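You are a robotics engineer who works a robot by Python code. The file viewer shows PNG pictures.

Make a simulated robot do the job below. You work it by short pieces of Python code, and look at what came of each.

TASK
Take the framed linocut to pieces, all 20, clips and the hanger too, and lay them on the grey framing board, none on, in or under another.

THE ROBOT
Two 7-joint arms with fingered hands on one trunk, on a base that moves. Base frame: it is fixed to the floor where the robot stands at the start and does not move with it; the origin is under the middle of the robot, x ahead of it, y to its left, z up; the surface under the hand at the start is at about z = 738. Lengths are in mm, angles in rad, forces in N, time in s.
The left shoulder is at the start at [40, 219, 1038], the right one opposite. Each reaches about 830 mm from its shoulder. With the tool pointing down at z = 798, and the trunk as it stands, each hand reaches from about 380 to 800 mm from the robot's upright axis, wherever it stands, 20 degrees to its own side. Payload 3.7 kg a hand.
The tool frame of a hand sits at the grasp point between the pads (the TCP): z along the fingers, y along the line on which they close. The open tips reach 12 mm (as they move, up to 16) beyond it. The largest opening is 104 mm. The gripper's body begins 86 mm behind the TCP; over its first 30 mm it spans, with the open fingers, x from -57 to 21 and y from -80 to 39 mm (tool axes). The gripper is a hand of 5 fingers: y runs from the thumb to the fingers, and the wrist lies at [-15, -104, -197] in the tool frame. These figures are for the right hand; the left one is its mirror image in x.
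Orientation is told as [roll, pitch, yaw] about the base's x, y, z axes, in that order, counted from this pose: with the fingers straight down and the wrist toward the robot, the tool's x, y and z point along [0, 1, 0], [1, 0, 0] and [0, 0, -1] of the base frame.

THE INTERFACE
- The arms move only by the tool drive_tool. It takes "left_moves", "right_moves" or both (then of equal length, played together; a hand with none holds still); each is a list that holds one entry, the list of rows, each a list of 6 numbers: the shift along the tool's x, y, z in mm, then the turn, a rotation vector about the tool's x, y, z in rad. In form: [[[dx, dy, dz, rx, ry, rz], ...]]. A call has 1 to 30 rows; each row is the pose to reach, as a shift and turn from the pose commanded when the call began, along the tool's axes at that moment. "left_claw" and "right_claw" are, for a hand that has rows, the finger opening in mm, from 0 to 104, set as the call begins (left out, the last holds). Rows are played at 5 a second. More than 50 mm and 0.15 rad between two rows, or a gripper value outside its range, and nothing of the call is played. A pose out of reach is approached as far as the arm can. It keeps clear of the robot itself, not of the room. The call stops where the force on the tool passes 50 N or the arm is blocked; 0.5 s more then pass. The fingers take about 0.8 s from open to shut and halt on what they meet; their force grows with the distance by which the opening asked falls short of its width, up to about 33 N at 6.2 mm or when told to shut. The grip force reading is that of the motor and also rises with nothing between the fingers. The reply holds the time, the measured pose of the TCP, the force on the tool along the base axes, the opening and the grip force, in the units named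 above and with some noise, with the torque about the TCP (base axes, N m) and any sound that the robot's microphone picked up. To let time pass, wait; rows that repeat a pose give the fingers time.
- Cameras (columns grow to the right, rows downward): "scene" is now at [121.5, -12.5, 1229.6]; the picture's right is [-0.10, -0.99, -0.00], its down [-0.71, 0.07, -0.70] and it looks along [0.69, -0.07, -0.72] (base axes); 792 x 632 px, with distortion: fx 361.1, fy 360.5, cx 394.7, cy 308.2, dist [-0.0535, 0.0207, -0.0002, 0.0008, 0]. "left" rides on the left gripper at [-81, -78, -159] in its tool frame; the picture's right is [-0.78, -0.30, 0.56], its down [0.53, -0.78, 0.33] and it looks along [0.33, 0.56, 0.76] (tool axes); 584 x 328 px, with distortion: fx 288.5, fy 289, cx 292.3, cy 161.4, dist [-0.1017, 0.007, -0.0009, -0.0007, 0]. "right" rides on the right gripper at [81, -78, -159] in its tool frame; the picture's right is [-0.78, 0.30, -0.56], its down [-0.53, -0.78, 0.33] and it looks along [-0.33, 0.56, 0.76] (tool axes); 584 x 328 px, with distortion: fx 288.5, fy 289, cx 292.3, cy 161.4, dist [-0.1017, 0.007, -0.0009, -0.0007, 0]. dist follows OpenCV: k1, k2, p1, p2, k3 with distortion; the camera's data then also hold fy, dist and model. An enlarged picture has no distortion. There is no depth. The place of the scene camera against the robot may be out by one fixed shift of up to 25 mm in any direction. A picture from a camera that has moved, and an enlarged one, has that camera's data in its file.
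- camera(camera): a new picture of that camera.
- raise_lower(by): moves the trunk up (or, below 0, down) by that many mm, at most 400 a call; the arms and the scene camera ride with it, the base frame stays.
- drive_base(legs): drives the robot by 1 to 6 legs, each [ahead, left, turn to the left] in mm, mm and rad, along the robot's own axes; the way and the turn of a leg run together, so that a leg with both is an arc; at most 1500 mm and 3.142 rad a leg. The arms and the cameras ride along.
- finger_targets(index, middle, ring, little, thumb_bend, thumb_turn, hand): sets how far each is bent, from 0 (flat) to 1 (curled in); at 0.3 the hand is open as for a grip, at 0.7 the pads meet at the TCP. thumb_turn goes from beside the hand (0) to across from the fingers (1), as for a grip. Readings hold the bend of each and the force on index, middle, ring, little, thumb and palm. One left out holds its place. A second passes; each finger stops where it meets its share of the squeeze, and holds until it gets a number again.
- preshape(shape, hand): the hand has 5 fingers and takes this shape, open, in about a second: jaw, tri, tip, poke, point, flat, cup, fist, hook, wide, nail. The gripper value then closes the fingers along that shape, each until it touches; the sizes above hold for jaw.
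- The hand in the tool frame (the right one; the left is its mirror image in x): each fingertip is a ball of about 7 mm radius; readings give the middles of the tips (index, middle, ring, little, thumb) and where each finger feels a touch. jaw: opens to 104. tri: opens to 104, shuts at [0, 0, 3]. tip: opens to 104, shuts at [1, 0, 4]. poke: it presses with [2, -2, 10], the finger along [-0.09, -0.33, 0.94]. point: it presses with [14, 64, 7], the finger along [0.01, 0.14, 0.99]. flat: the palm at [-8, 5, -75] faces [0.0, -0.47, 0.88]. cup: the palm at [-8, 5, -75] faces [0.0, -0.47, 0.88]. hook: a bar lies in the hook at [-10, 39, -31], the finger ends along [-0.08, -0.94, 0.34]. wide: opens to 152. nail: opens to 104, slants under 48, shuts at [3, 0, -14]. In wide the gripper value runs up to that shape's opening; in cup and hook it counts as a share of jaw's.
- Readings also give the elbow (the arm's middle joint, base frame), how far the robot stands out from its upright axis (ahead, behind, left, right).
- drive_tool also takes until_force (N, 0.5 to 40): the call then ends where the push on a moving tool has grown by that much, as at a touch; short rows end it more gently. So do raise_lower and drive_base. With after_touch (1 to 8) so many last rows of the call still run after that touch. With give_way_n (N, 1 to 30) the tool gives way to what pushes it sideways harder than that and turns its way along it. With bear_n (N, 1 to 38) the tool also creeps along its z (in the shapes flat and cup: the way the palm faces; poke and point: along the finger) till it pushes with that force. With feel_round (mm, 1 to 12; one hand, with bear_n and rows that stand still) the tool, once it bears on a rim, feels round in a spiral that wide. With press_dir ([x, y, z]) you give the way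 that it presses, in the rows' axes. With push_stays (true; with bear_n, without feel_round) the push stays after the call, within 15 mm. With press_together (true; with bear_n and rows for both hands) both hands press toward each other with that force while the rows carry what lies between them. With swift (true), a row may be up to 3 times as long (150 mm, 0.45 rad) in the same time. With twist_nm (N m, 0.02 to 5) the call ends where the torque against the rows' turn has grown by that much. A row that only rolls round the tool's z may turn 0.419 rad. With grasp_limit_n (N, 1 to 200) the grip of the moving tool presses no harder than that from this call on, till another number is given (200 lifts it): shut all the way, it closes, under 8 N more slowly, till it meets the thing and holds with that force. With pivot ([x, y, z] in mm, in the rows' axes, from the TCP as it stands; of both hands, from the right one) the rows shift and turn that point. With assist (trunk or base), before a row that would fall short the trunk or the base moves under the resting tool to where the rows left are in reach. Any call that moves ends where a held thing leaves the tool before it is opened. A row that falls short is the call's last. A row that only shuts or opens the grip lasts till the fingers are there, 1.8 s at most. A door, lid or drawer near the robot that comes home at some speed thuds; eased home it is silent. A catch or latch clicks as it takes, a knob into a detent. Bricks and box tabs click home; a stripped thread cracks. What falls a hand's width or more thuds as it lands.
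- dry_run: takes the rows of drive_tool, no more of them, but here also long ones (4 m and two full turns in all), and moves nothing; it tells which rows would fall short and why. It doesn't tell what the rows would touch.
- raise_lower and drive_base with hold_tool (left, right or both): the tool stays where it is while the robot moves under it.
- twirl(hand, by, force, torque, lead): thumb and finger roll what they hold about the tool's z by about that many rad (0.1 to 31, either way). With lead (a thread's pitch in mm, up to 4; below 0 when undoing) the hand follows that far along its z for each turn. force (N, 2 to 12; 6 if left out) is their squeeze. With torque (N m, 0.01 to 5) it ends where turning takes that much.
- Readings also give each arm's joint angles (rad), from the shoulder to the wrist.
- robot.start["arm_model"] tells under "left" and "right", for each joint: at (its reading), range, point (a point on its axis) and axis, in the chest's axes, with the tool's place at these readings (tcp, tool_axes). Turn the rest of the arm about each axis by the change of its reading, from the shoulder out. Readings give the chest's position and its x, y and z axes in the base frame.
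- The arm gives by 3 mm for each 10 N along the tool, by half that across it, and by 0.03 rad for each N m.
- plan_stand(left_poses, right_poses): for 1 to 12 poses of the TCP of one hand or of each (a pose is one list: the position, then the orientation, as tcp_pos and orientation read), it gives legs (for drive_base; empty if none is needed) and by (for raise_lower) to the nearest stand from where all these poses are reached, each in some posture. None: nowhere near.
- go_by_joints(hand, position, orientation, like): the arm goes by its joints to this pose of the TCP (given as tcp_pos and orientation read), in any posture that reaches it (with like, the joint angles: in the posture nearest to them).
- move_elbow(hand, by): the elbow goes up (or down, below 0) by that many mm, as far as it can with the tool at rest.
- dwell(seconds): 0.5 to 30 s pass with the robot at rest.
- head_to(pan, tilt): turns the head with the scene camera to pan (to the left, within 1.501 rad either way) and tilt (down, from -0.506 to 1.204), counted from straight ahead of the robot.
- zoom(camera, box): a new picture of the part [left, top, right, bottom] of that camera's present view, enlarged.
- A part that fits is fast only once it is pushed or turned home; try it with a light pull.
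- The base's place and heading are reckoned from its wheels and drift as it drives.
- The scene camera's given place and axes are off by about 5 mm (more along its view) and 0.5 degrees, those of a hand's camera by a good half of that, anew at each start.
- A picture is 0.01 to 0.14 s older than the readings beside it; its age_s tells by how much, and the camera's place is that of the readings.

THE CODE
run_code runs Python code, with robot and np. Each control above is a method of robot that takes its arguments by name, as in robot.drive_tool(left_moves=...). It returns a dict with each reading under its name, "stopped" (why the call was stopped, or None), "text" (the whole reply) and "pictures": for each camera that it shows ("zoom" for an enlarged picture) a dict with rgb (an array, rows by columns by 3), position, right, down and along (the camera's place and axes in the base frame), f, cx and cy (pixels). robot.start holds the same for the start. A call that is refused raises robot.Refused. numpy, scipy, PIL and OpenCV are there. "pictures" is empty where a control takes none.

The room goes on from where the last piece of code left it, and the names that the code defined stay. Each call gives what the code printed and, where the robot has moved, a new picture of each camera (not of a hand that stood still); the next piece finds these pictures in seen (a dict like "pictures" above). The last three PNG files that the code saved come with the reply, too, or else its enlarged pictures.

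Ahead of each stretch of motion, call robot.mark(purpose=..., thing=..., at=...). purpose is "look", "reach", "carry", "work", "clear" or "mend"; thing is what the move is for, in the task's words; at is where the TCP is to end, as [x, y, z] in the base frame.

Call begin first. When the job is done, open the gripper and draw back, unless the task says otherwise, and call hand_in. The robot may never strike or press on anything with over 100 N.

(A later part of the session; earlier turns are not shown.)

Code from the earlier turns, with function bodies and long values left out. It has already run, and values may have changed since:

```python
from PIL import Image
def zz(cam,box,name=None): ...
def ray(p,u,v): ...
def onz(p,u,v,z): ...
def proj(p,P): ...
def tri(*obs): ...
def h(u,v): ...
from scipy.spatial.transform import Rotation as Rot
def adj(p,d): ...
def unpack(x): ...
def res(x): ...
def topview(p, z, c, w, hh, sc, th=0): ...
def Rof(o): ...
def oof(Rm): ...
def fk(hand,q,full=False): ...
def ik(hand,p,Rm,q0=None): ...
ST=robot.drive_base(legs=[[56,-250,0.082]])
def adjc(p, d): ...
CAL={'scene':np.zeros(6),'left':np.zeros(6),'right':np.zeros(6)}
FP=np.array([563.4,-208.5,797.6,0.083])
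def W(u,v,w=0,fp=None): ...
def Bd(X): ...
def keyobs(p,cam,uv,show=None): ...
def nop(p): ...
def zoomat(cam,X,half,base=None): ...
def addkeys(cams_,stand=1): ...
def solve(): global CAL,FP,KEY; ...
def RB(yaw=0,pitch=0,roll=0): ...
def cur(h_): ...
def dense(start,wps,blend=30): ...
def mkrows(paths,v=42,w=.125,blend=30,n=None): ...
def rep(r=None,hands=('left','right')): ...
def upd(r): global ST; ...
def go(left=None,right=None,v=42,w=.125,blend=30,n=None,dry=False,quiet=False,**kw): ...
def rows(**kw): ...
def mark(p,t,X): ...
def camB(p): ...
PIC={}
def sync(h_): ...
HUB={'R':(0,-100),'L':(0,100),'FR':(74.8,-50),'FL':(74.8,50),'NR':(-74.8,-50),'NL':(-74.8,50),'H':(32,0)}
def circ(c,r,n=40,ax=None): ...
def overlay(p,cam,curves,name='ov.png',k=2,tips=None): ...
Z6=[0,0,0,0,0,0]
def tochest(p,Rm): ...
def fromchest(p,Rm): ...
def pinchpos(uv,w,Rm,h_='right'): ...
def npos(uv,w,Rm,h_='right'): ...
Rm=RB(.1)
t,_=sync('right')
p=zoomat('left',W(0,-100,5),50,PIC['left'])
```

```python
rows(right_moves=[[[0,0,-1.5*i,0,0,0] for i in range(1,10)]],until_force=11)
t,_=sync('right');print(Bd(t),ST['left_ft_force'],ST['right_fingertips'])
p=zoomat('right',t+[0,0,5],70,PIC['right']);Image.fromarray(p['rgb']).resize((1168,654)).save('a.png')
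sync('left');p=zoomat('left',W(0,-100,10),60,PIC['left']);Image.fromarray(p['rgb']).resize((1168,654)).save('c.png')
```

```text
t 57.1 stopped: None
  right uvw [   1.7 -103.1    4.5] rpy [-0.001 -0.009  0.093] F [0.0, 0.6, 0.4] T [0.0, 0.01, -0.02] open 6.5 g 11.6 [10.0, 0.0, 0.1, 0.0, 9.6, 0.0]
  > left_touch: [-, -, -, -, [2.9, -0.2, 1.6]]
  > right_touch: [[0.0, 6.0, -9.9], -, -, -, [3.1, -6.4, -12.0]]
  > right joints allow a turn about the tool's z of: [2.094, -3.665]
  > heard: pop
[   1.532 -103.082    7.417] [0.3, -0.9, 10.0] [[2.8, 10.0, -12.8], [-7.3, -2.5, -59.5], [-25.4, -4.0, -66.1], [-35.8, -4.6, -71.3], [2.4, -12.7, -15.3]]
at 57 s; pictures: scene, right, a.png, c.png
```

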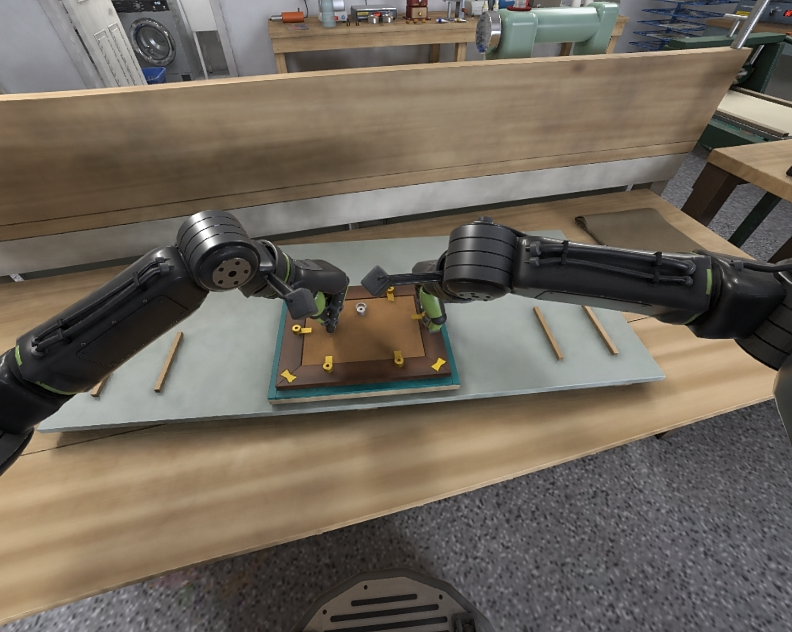

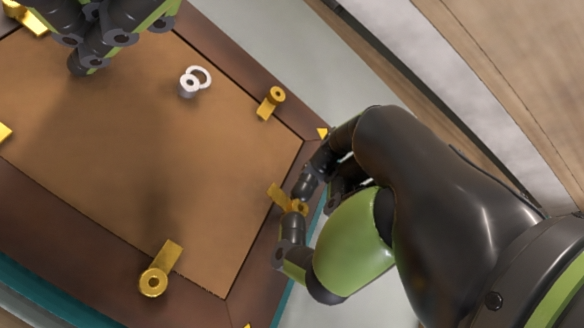

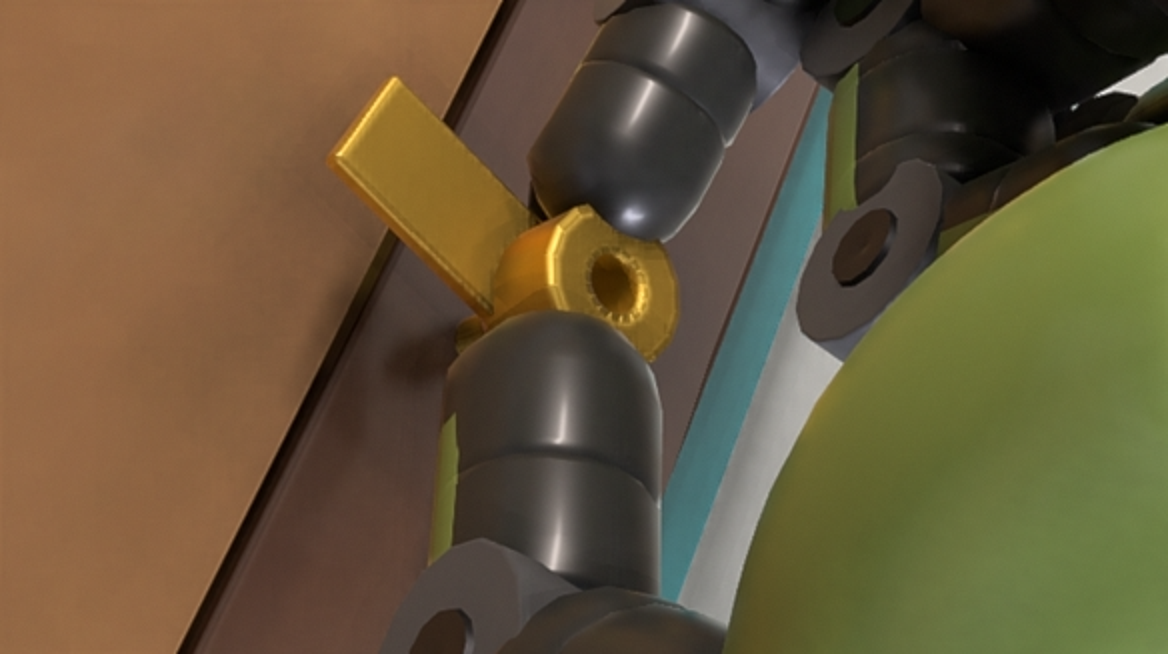

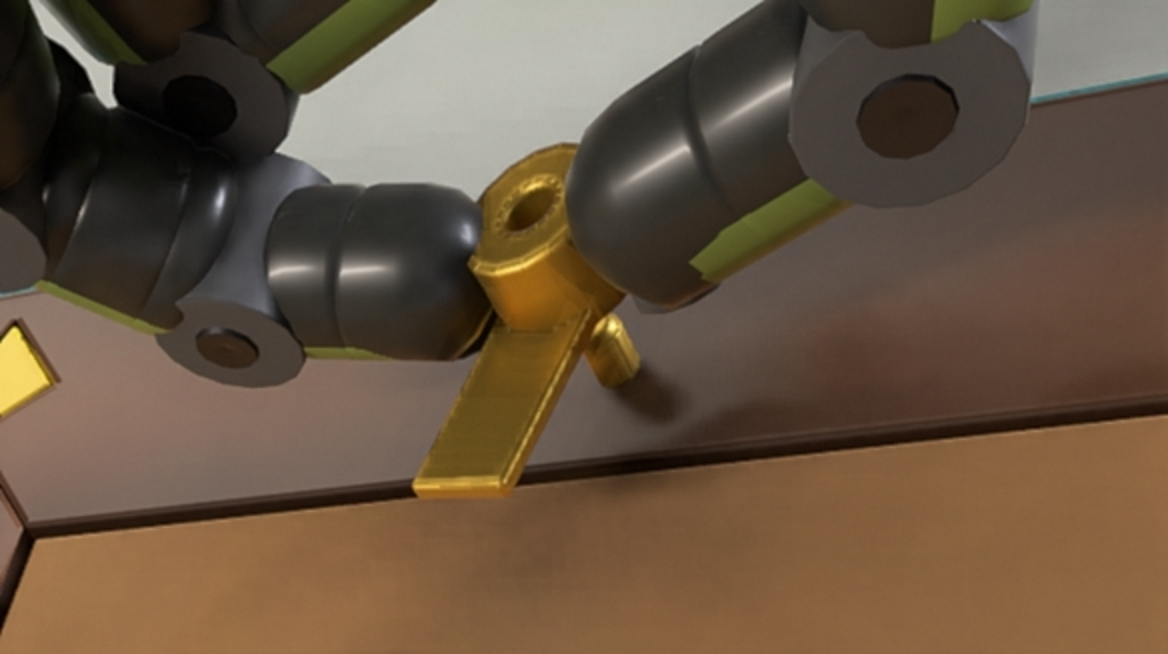

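```python
def place_small(h_,uv,yaw,thing,wb=-28,via=None,tcp_above=-5.5,margin=6):
    Rm=RB(yaw); t,_=sync(h_); b=Bd(t)
    tgt=npos(uv,wb+tcp_above+margin,Rm,h_)
    mark('carry',thing,npos(uv,wb+tcp_above,Rm,h_))
    wp=[(t+[0,0,max(0,28-b[2])+1],None)]+(via or [])+[(npos(uv,22,Rm,h_),Rm),(tgt,Rm)]
    go(**{h_:wp},blend=35)
    sync(h_)
    r=go(**{h_:[(npos(uv,wb+tcp_above-8,Rm,h_),Rm)]},v=3,until_force=1.5)
    t,_=sync(h_);print('down at',Bd(t))
    return r
sync('right');print(go(right=[(W(215,-228,-33),RB(0))],dry=True))
place_small('right',(215,-228),0,'right clip')
t,_=cur('right');p=zoomat('right',t+[0,0,5],90,PIC['right'])
```

```text
every row is in reach
right fingertips at the last pose, as now bent (base frame): [[807.0, -407.0, 775.0], [796.0, -419.0, 821.0], [796.0, -436.0, 828.0], [796.0, -448.0, 833.0], [784.0, -409.0, 777.0]]
t 59.3 stopped: None
  right uvw [ 215.9 -231.   -32.4] rpy [-0.004  0.003 -0.001] F [0.6, -0.2, 0.6] T [-0.01, 0.01, -0.02] open 6.5 g 11.2 [12.1, 0.1, 0.0, 0.0, 11.9, 0.0]
  > left_touch: [-, -, -, -, [2.6, 0.6, 2.5]]
  > right_touch: [[2.8, 5.4, -10.0], -, -, -, [4.0, -7.9, -12.0]]
  > right joints allow a turn about the tool's z of: [0.873, -0.524]
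t 60.7 stopped: stopped in row 4 (right hand): the force on the tool changed by as much as was asked; the commanded pose now lies on the row's line, as far along as the tool got
  right uvw [ 216.1 -229.6  -34.7] rpy [-0.001  0.002 -0.002] F [0.5, -0.2, 1.1] T [0.01, 0.0, 0.01] open 7.3 g 12.6 [11.4, 0.1, 0.1, 0.1, 11.3, 0.1]
  > left_touch: [-, -, -, -, [2.5, -0.1, 3.0]]
  > right_touch: [[1.7, 5.1, -11.1], -, -, -, [1.8, -8.1, -12.9]]
  > right joints allow a turn about the tool's z of: [0.873, -0.524]
  > stopped in row 4 (right hand): the force on the tool changed by as much as was asked; the commanded pose now lies on the row's line, as far along as the tool got
down at [ 215.722 -229.039  -32.723]
at 61 s; pictures: scene, right, 148_zoom.png
```

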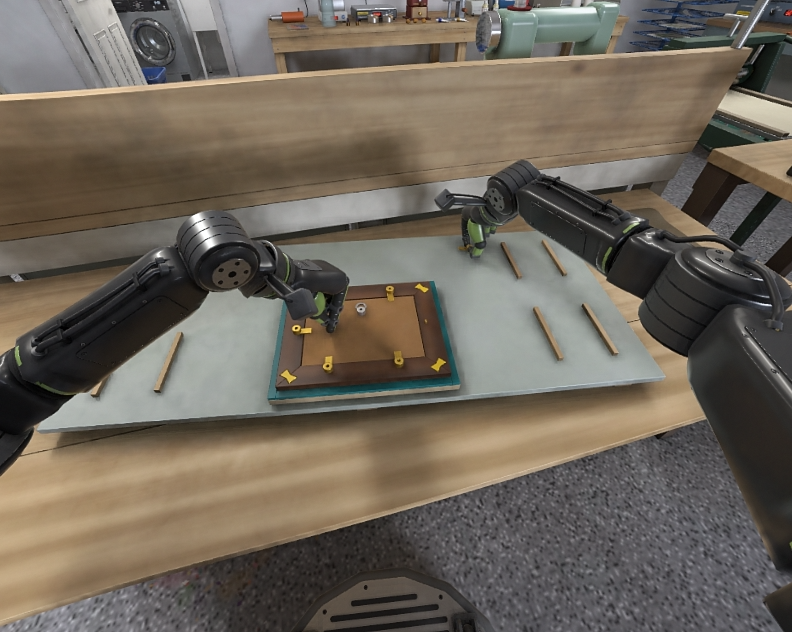

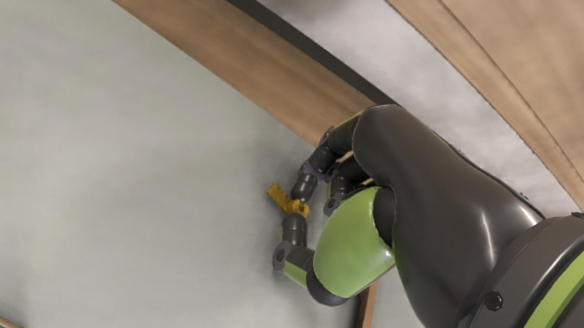

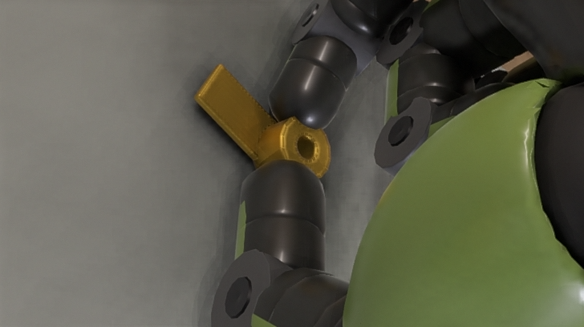

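```python
def mkrows(paths,v=42,w=.125,blend=30,n=None,pre=0,post=0):
    D={}
    for h_,wps in paths.items():
        st=cur(h_); Ps,Rs=dense(st,wps,blend)
        ds=np.maximum(np.linalg.norm(np.diff(Ps,axis=0),axis=1)/v,(Rs[1:]*Rs[:-1].inv()).magnitude()/w)+1e-9
        D[h_]=(st,Ps,Rs,np.r_[0,np.cumsum(ds)])
    Sm=max(d[3][-1] for d in D.values())
    N=n or max(1,int(np.ceil(Sm)))
    def prof(N):
        k=np.arange(N)
        if v<=8: return np.ones(N)
        return np.minimum(1,np.minimum((k+1)/2.5,((N-k)/4.)**1.5))
    if not n:
        while prof(N).sum()<Sm: N+=1
    fr=np.cumsum(prof(N));fr/=fr[-1]
    out={}
    for h_,(st,Ps,Rs,s) in D.items():
        rws=[[0.]*6]*pre
        for f in fr:
            x=np.interp(f*s[-1],s,np.arange(len(s))); i=min(int(x),len(s)-2); a=x-i
            p=Ps[i]*(1-a)+Ps[i+1]*a; Rm=Rs[i+int(round(a))].as_matrix()
            rws.append([float(z) for z in np.r_[st[1].T@(p-st[0]),Rot.from_matrix(st[1].T@Rm).as_rotvec()]])
        out[h_+'_moves']=[rws+[rws[-1]]*post]
    return out
def go(left=None,right=None,v=42,w=.125,blend=30,n=None,dry=False,quiet=False,pre=0,post=0,**kw):
    paths={k:p for k,p in(('left',left),('right',right)) if p}
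    m=mkrows(paths,v,w,blend,n,pre,post)
    if dry: return robot.dry_run(**m)['text']
    r=upd(robot.drive_tool(**m,**kw))
    if not quiet: rep(r,list(paths))
    return r
def rep(r=None,hands=('left','right')):
    r=r or ST
    print('t',r['clock'],'stopped:',(r['stopped'] or '')[:90])
    for h_ in hands:
        o=oof(Rof(r[h_+'_orientation']));o[2]-=FP[3]
        print(' ',h_,'uvw',Bd(r[h_+'_tcp_pos']).round(1),'rpy',o.round(3),'F',r[h_+'_ft_force'],'T',r[h_+'_ft_torque'],'open',r[h_+'_opening'],'g',r[h_+'_gripper_force'],r[h_+'_finger forces'],r.get(h_+'_touch',''))
    known=('clock','left_','right_','trunk','robot x','stands','chest','head','left joints allow','right joints allow','stopped in')
    for l in r['text'].split('\n'):
        if not l.startswith(known) or any(l.startswith(h_+'_mean') for h_ in hands): print('  >',l)
def release(h_,thing,op=24):
    t,_=sync(h_); mark('clear',thing,t)
    r=upd(robot.drive_tool(**{h_+'_moves':[[Z6]],h_+'_claw':op}))
def to_hub(h_,k,yaw,thing,w=4):
    Rm=RB(yaw); t,_=sync(h_); b=Bd(t)
    mark('reach',thing,npos(HUB[k],-5.5,Rm,h_))
    wp=[(t+[0,0,max(10,32-b[2])],None),(npos(HUB[k],35,Rm,h_),Rm),(npos(HUB[k],w,Rm,h_),Rm)]
    go(**{h_:wp},blend=35)
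    t,Rm_=sync(h_); print('hover',Bd(t+Rm_@np.array([2.8 if h_=='right' else -2.8,-.4,0])))
def look(h_,half=80,name='ov1.png',hubs=True):
    t,_=sync(h_); p=zoomat(h_,t+[0,0,5],half,PIC[h_])
    overlay(p,h_,[circ(W(*uv,9),6.5) for uv in HUB.values()] if hubs else [],name,tips=h_)
release('right','right clip')
to_hub('right','NR',1.5,'near right clip')
look('right')
```

```text
t 65.9 stopped: 
  right uvw [-71.  -50.5   1.2] rpy [0.002 0.003 1.5  ] F [0.4, -0.4, 0.3] T [0.01, 0.0, 0.01] open 25.1 g 0.0 [0.0, 0.1, 0.0, 0.0, 0.0, 0.0] 
hover [-73.378 -51.001   1.918]
at 66 s; pictures: scene, right, ov1.png
```

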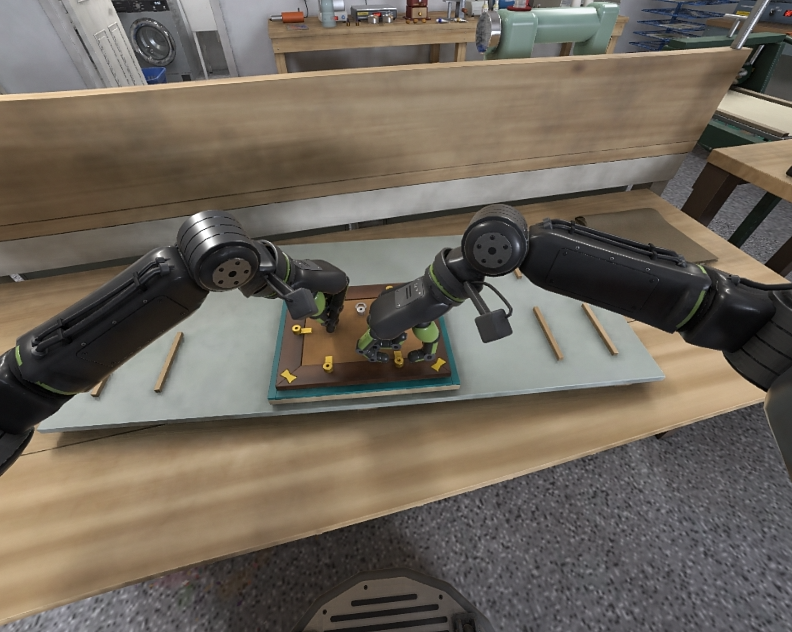

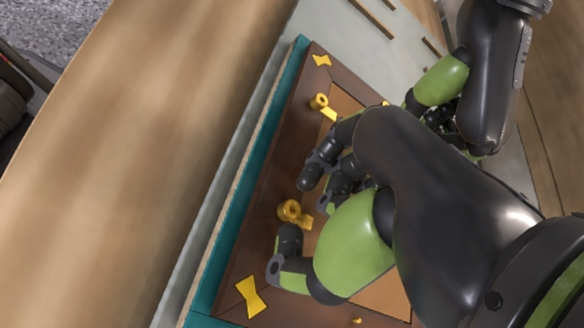

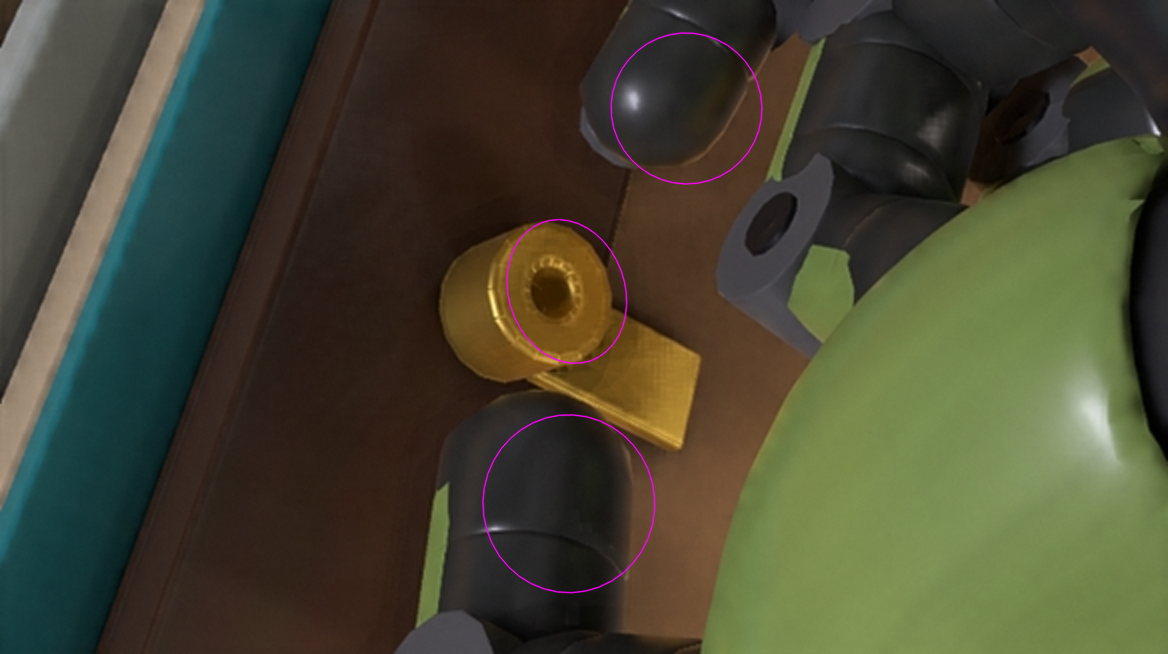

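```python
def pull_hub(h_,k,yaw,thing,duv=(0,0),lim=13):
    Rm=RB(yaw); uv=np.array(HUB[k])+duv; sync(h_)
    go(**{h_:[(npos(uv,-2.5,Rm,h_),Rm),(npos(uv,-11,Rm,h_),Rm)]},v=3,blend=2,until_force=2)
    t,_=sync(h_);print('down',Bd(t))
    if Bd(t)[2]>-2: print('TOO HIGH');return False
    mark('work',thing,t+[0,0,14])
    rows(**{h_+'_moves':[[Z6]*4],h_+'_claw':0},bear_n=3,grasp_limit_n=25)
    if ST[h_+'_opening']<4: print('NO GRIP');return False
    r=rows(**{h_+'_moves':[[[0,0,-z,0,0,0] for z in(1.5,3,4.5,6,8,11,14)]]},until_force=lim)
    return (not r['stopped']) and ST[h_+'_opening']>4
ok=pull_hub('right','NR',1.5,'near right clip'); print(ok,ST['left_ft_force'])
if ok:
    place_small('right',(215,-183),0,'near right clip',wb=-26.5,margin=7)
look('right')
```

```text
t 67.4 stopped: stopped in row 5 (right hand): the force on the tool changed by as much as was asked; the 
  right uvw [-73.7 -50.2  -8.3] rpy [0.004 0.002 1.501] F [0.2, -0.1, -0.2] T [0.03, -0.02, -0.01] open 24.5 g 0.0 [1.1, 0.0, 0.0, 0.0, 0.1, 0.0] [[6.4, 14.7, -6.7], None, None, None, None]
down [-74.024 -49.725  -4.924]
t 69.6 stopped: 
  right uvw [-74.3 -49.8  -6.8] rpy [-0.004  0.     1.501] F [-1.8, -0.4, 3.0] T [0.04, -0.01, -0.03] open 6.4 g 25.3 [22.9, 0.0, 0.0, 0.1, 21.5, 0.0] [[1.3, 5.1, -8.2], None, None, None, [-1.0, -8.1, -10.4]]
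  > right_mean force: [-0.76, 0.02, 2.96]
t 71.5 stopped: 
  right uvw [-73.4 -49.6   6.1] rpy [-0.004  0.     1.501] F [-0.7, 0.5, 0.1] T [0.01, -0.01, 0.03] open 6.6 g 11.4 [9.5, 0.1, 0.0, 0.1, 9.3, 0.0] [[2.1, 4.4, -8.0], None, None, None, [0.7, -8.2, -9.0]]
  > heard: pop
True [0.0, 0.7, 9.3]
t 75.2 stopped: 
  right uvw [ 219.6 -185.5  -27.5] rpy [ 0.003 -0.006 -0.001] F [-0.3, 0.3, 1.0] T [0.0, -0.01, -0.03] open 6.6 g 11.6 [10.0, 0.0, 0.1, 0.0, 9.7, 0.1] [[3.4, 5.0, -8.6], None, None, None, [1.3, -7.9, -9.7]]
t 76.6 stopped: stopped in row 4 (right hand): the force on the tool changed by as much as was asked; the 
  right uvw [ 216.1 -184.7  -36.8] rpy [-0.001  0.003  0.002] F [-0.3, -0.1, 0.0] T [-0.02, 0.03, 0.04] open 1.4 g 15.8 [0.0, 0.0, 0.0, 0.1, 0.1, 0.0] 
down at [ 214.225 -185.049  -32.844]
at 77 s; pictures: scene, right, ov1.png
```

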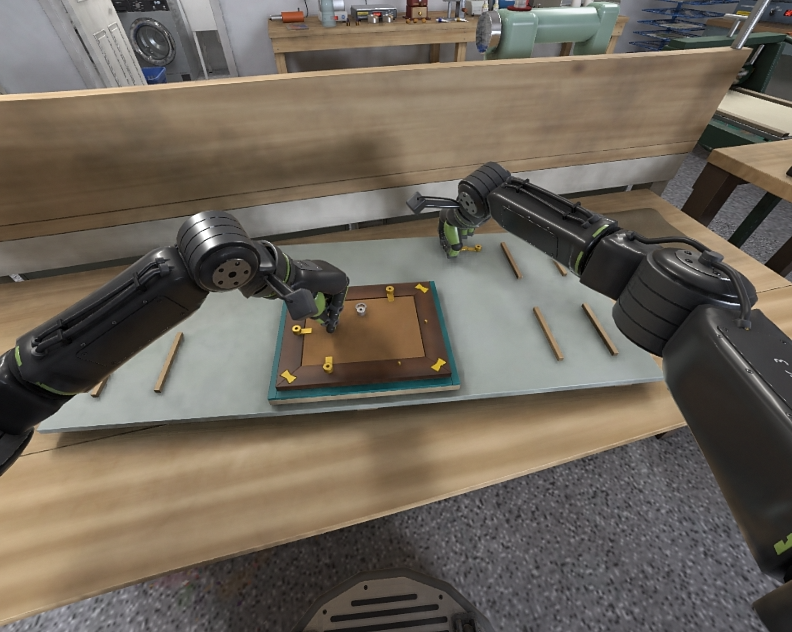

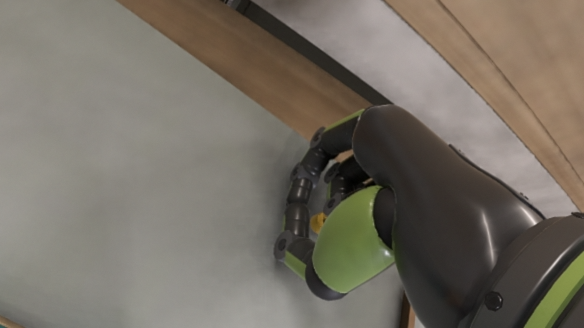

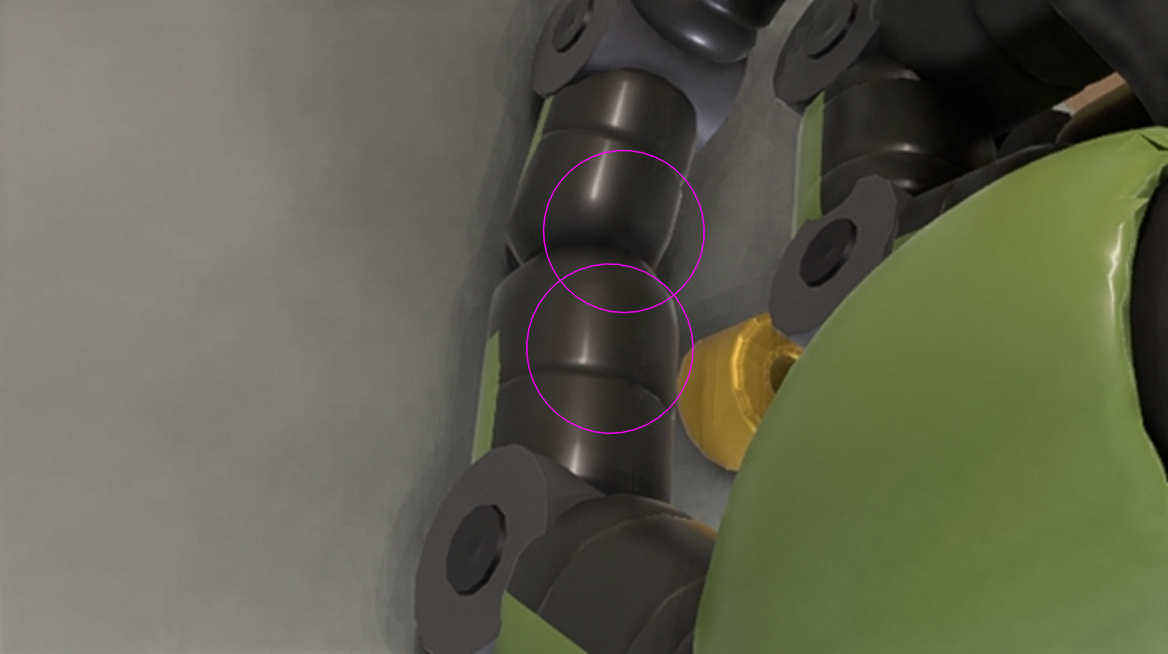

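```python
t,_=sync('right'); Rm=RB(1.5)
mark('reach','far right clip',npos(HUB['FR'],-5.5,Rm))
go(right=[(t+[0,0,60],None),(npos(HUB['FR'],35,Rm),Rm),(npos(HUB['FR'],4,Rm),Rm)],blend=35,right_claw=24)
print(ST['left_ft_force'])
look('right')
p=zoomat('scene',W(215,-210,-25),45,robot.camera(camera='scene')['pictures']['scene']);Image.fromarray(p['rgb']).save('a.png')
```

```text
t 80.3 stopped: 
  right uvw [ 79.7 -50.3   0.7] rpy [-0.003  0.002  1.494] F [0.2, 0.5, -0.4] T [-0.02, -0.01, -0.03] open 24.8 g 0.1 [0.0, 0.1, 0.1, 0.0, 0.0, 0.1] 
[0.0, 0.1, 9.6]
at 80 s; pictures: scene, right, ov1.png, a.png
```

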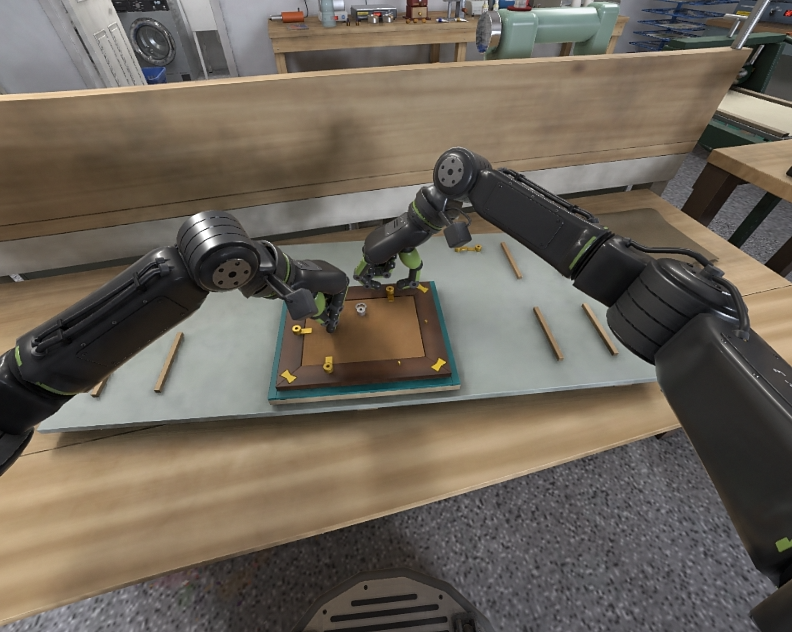

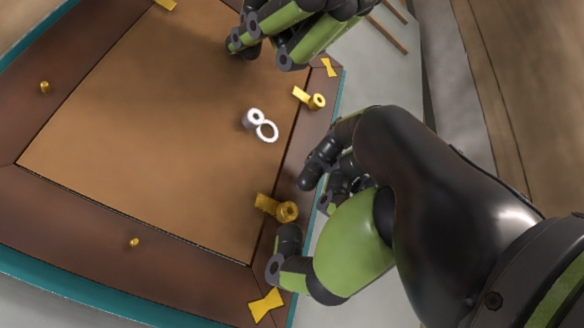

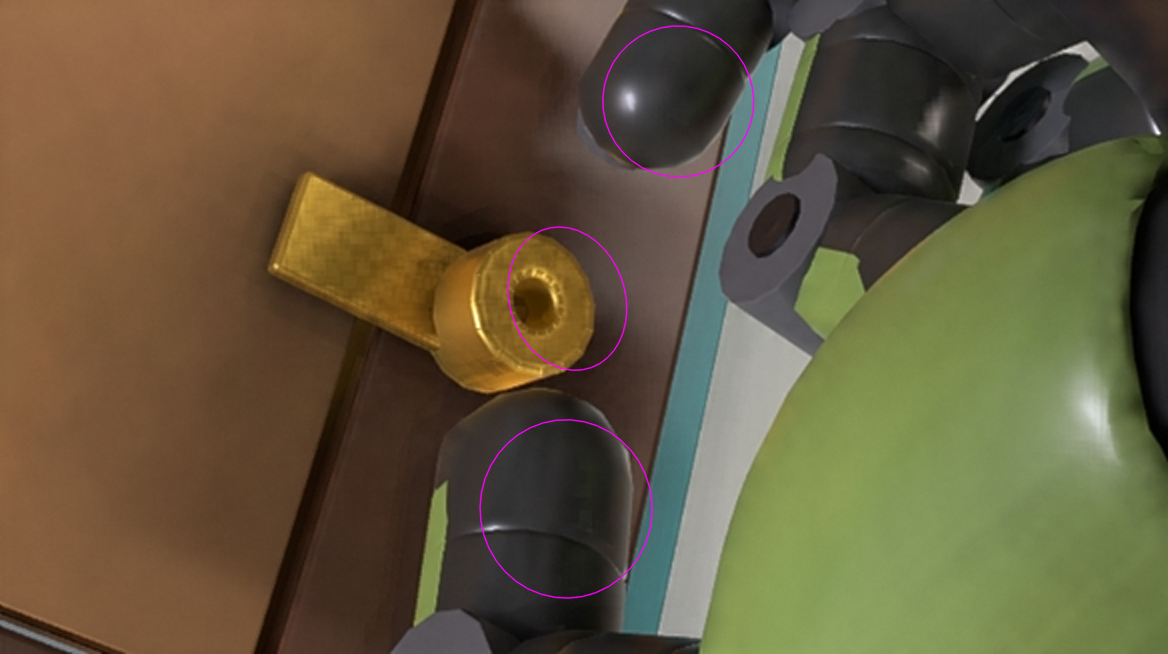

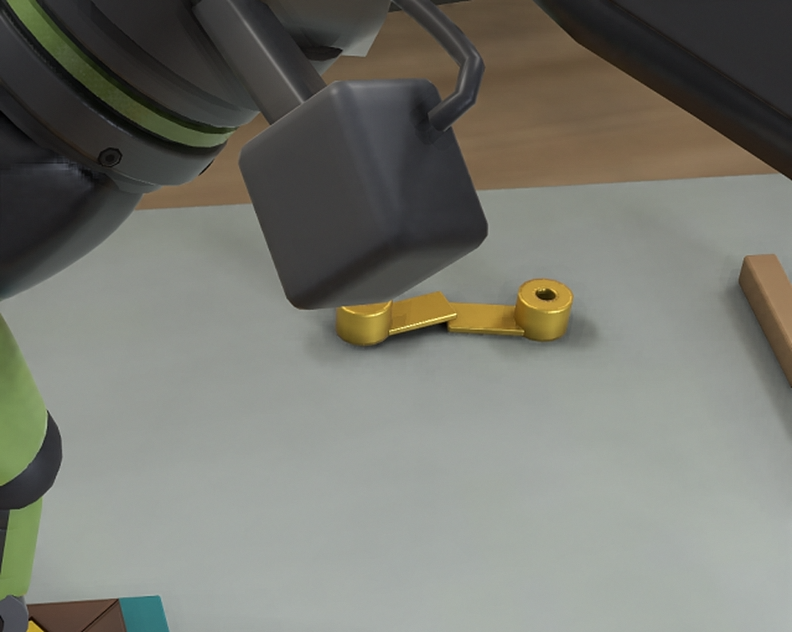

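```python
ok=pull_hub('right','FR',1.5,'far right clip',duv=(-1.8,0)); print(ok,ST['left_ft_force'])
t,Rm_=sync('right'); PH=zoomat('right',t+[0,0,12],60,PIC['right']); TH=(t,Rm_,ST.get('right_touch'),ST['right_fingertips']); Image.fromarray(PH['rgb']).resize((1168,654)).save('a.png')
if ok:
    place_small('right',(160,-228),0,'far right clip',wb=-26.5,margin=7)
t,_=sync('right'); PQ=zoomat('right',W(200,-200,-20),120,PIC['right']); Image.fromarray(PQ['rgb']).resize((1168,654)).save('b.png')
```

```text
t 82.0 stopped: stopped in row 5 (right hand): the force on the tool changed by as much as was asked; the 
  right uvw [ 75.9 -47.9  -7.1] rpy [-0.002  0.003  1.5  ] F [0.1, -0.7, 1.2] T [0.01, 0.01, 0.02] open 24.9 g 0.1 [0.8, 0.0, 0.1, 0.0, 0.0, 0.0] [[6.2, 14.7, -7.7], None, None, None, None]
down [ 75.623 -49.312  -5.689]
t 84.5 stopped: 
  right uvw [ 76.7 -50.1  -6.4] rpy [-0.004  0.003  1.5  ] F [0.7, 0.5, 2.8] T [0.01, -0.01, -0.01] open 6.5 g 25.2 [21.6, 0.0, 0.0, 0.1, 22.0, 0.0] [[1.9, 4.6, -7.5], None, None, None, [0.9, -7.5, -10.1]]
  > right_mean force: [-0.82, -0.41, 3.62]
t 86.2 stopped: 
  right uvw [ 77.1 -49.3   4.8] rpy [-0.002  0.003  1.5  ] F [0.3, 0.2, -0.5] T [-0.01, -0.01, 0.0] open 5.3 g 11.2 [10.3, 0.1, 0.0, 0.1, 10.1, 0.0] [[2.0, 4.3, -8.3], None, None, None, [0.7, -7.1, -9.7]]
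  > heard: pop
True [0.1, -0.4, 9.8]
t 89.9 stopped: 
  right uvw [ 158.7 -230.4  -29.4] rpy [0.006 0.003 0.004] F [0.2, -0.8, 0.2] T [0.0, 0.0, 0.01] open 5.3 g 11.0 [10.2, 0.0, 0.0, 0.0, 10.0, 0.0] [[1.5, 3.8, -7.6], None, None, None, [-0.2, -7.4, -9.6]]
t 91.1 stopped: stopped in row 4 (right hand): the force on the tool changed by as much as was asked; the 
  right uvw [ 159.5 -229.8  -33. ] rpy [0.006 0.003 0.003] F [-0.9, 0.4, -0.1] T [-0.02, -0.02, -0.02] open 6.3 g 12.8 [12.8, 0.0, 0.0, 0.0, 12.6, 0.0] [[3.6, 4.0, -7.8], None, None, None, [1.4, -7.4, -10.2]]
down at [ 159.712 -229.542  -30.93 ]
at 91 s; pictures: scene, right, a.png, b.png
```

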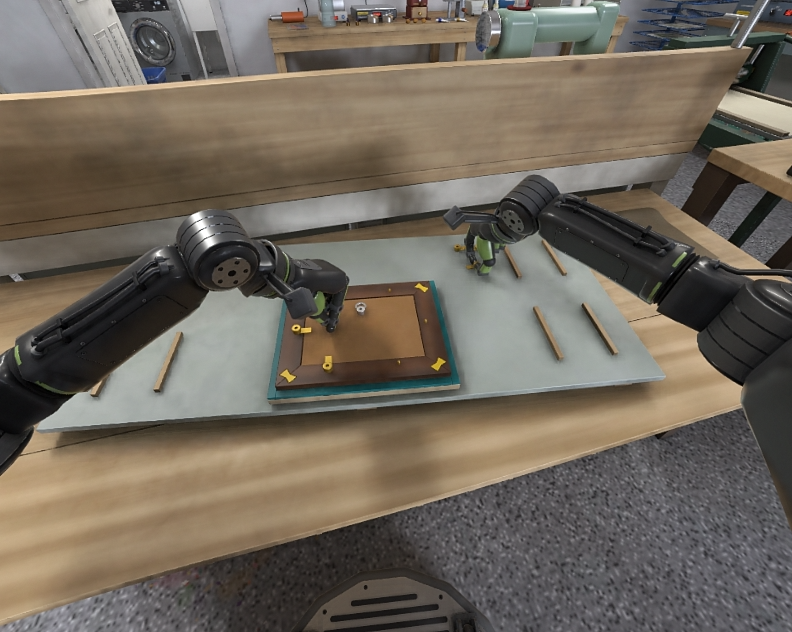

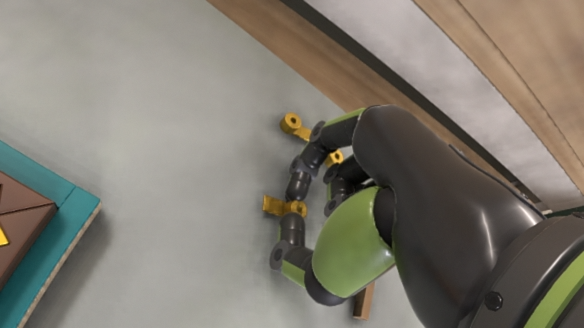

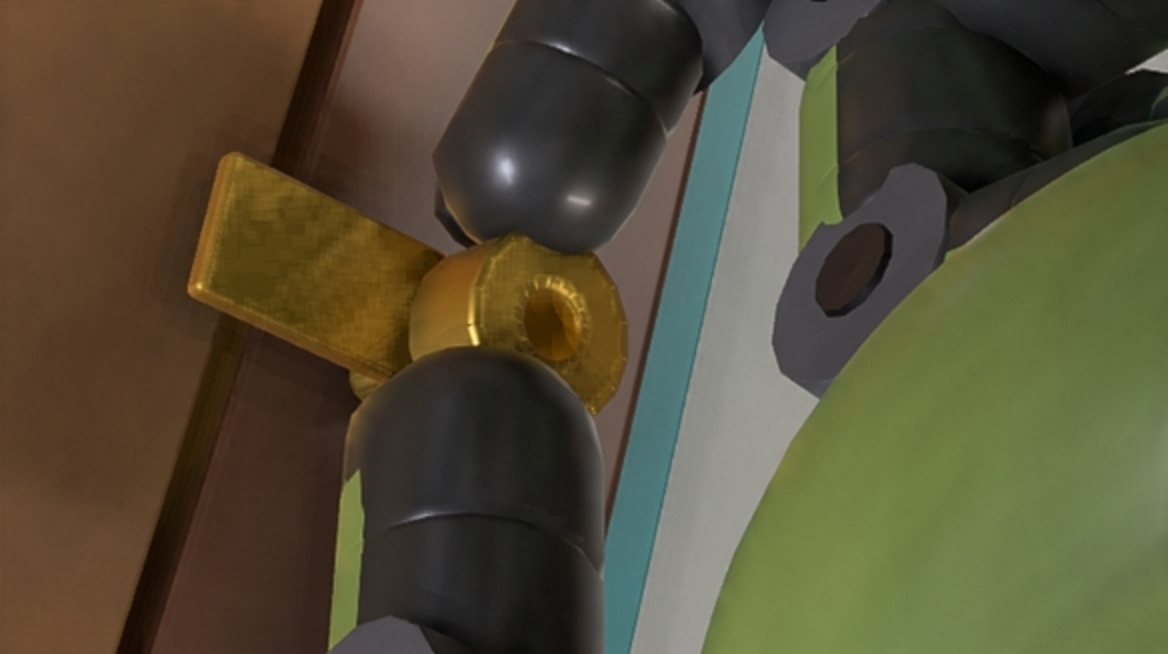

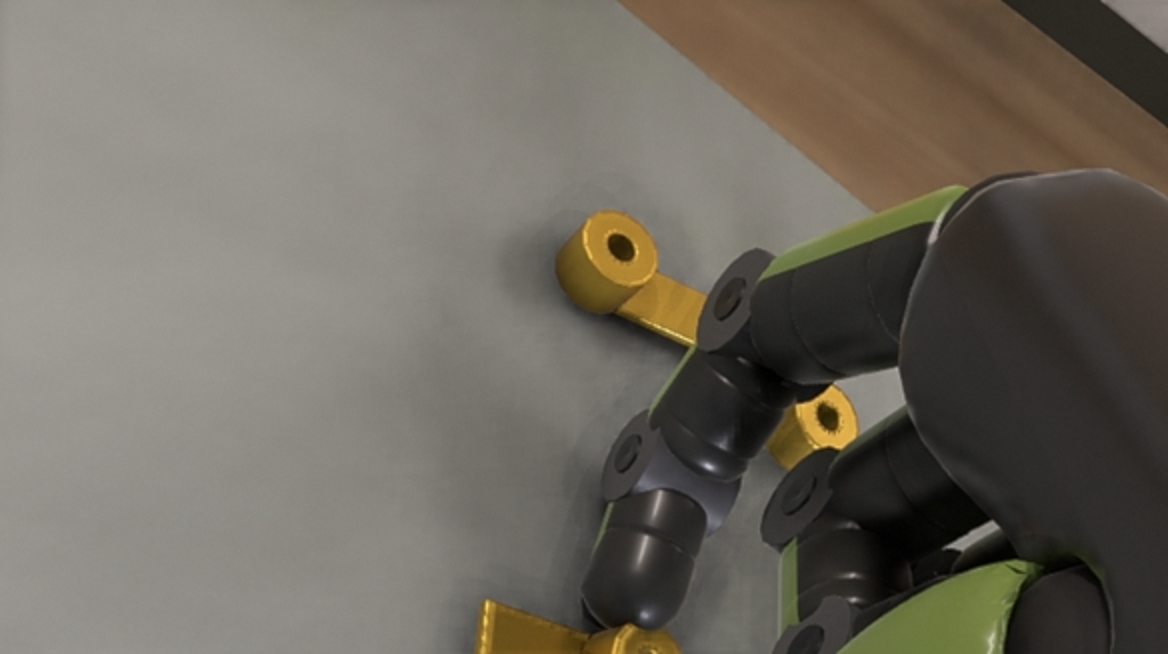

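```python
t,Rm_=sync('right'); p=zoomat('right',t+[0,0,10],60,PIC['right']); Image.fromarray(p['rgb']).resize((1168,654)).save('a.png')
q=adjc(PH,CAL['right']); o,d=ray(q,*h(553,320)); ot=TH[1].T@(o-TH[0]); dt=TH[1].T@d
for z in(-14,-15,-16): print('hub in tool',ot+dt*(z-ot[2])/dt[2])
q=adjc(PQ,CAL['right']); print(Bd(onz(q,*h(620,246),FP[2]-18)),Bd(onz(q,*h(828,417),FP[2]-18)))
sc_=robot.camera(camera='scene')['pictures']['scene']
p=zoomat('scene',W(185,-210,-25),45,sc_);Image.fromarray(p['rgb']).save('b.png')
```

```text
hub in tool [  3.525  -1.807 -14.   ]
hub in tool [  4.087  -2.344 -15.   ]
hub in tool [  4.649  -2.882 -16.   ]
[ 215.38  -198.404  -18.   ] [ 212.862 -241.441  -18.   ]
at 91 s; pictures: a.png, b.png
```

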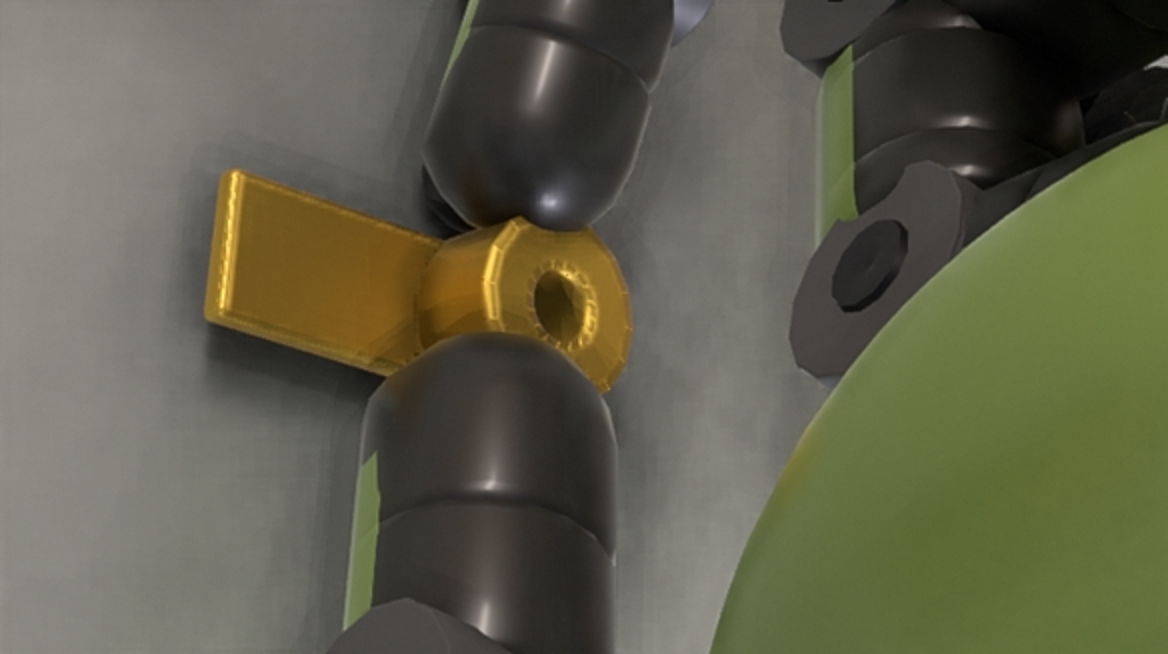

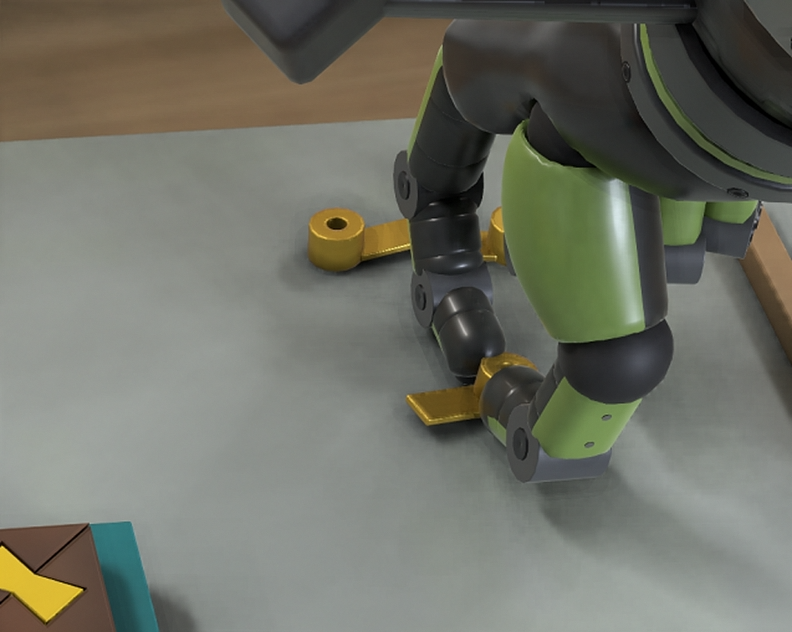

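```python
release('right','far right clip')
t,_=sync('right'); Rm=RB(0)
c2=np.array([215.4,-199.0])
def cpos(uv,w,Rm,h_='right'): return W(*uv,w)-Rm@np.array([4.6 if h_=='right' else -4.6,-1.4,0])
mark('mend','near right clip',cpos(c2,-32.5,Rm))
go(right=[(t+[0,0,28],None),(cpos(c2,-3,Rm),Rm),(cpos(c2,-24,Rm),Rm)],v=22,blend=20)
t,_=sync('right'); print(Bd(t)); PQ=zoomat('right',t+[0,0,5],80,PIC['right'])
overlay(PQ,'right',[circ(W(*c2,-18),6.5)],'ov1.png',tips='right')
```

```text
t 94.4 stopped: 
  right uvw [ 218.  -202.9  -25.7] rpy [-0.009 -0.001  0.   ] F [-0.1, 0.1, -0.2] T [0.02, 0.01, -0.01] open 24.1 g 0.0 [0.0, 0.0, 0.0, 0.0, 0.0, 0.0] 
[ 217.998 -203.311  -23.71 ]
at 94 s; pictures: scene, right, ov1.png
```

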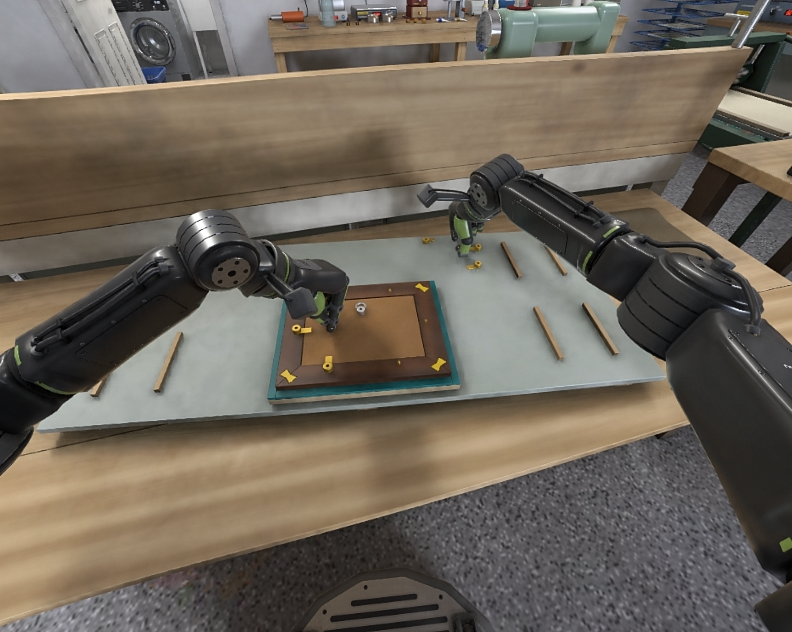

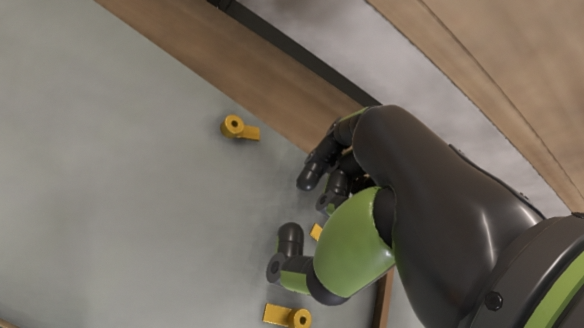

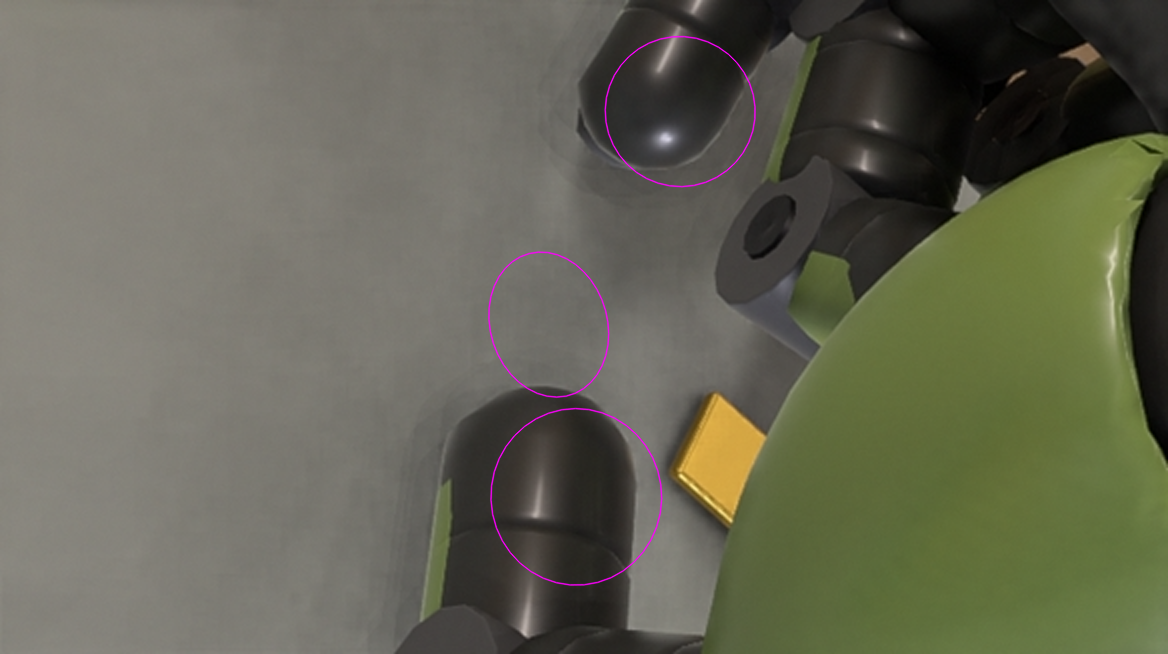

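```python
sc_=robot.camera(camera='scene')['pictures']['scene']
p=zoomat('scene',W(205,-190,-25),50,sc_);Image.fromarray(p['rgb']).save('b.png')
q=adjc(PIC['right'],CAL['right']); print(Bd(onz(q,234,124,FP[2]-18)),Bd(onz(q,257,135,FP[2]-25)),Bd(onz(q,302,319,FP[2]-18)),Bd(onz(q,200,75,FP[2]-27)))
```

```text
[ 246.92  -139.235  -18.   ] [ 255.386 -157.432  -25.   ] [ 159.767 -227.683  -18.   ] [ 270.469 -104.595  -27.   ]
at 94 s; pictures: b.png
```

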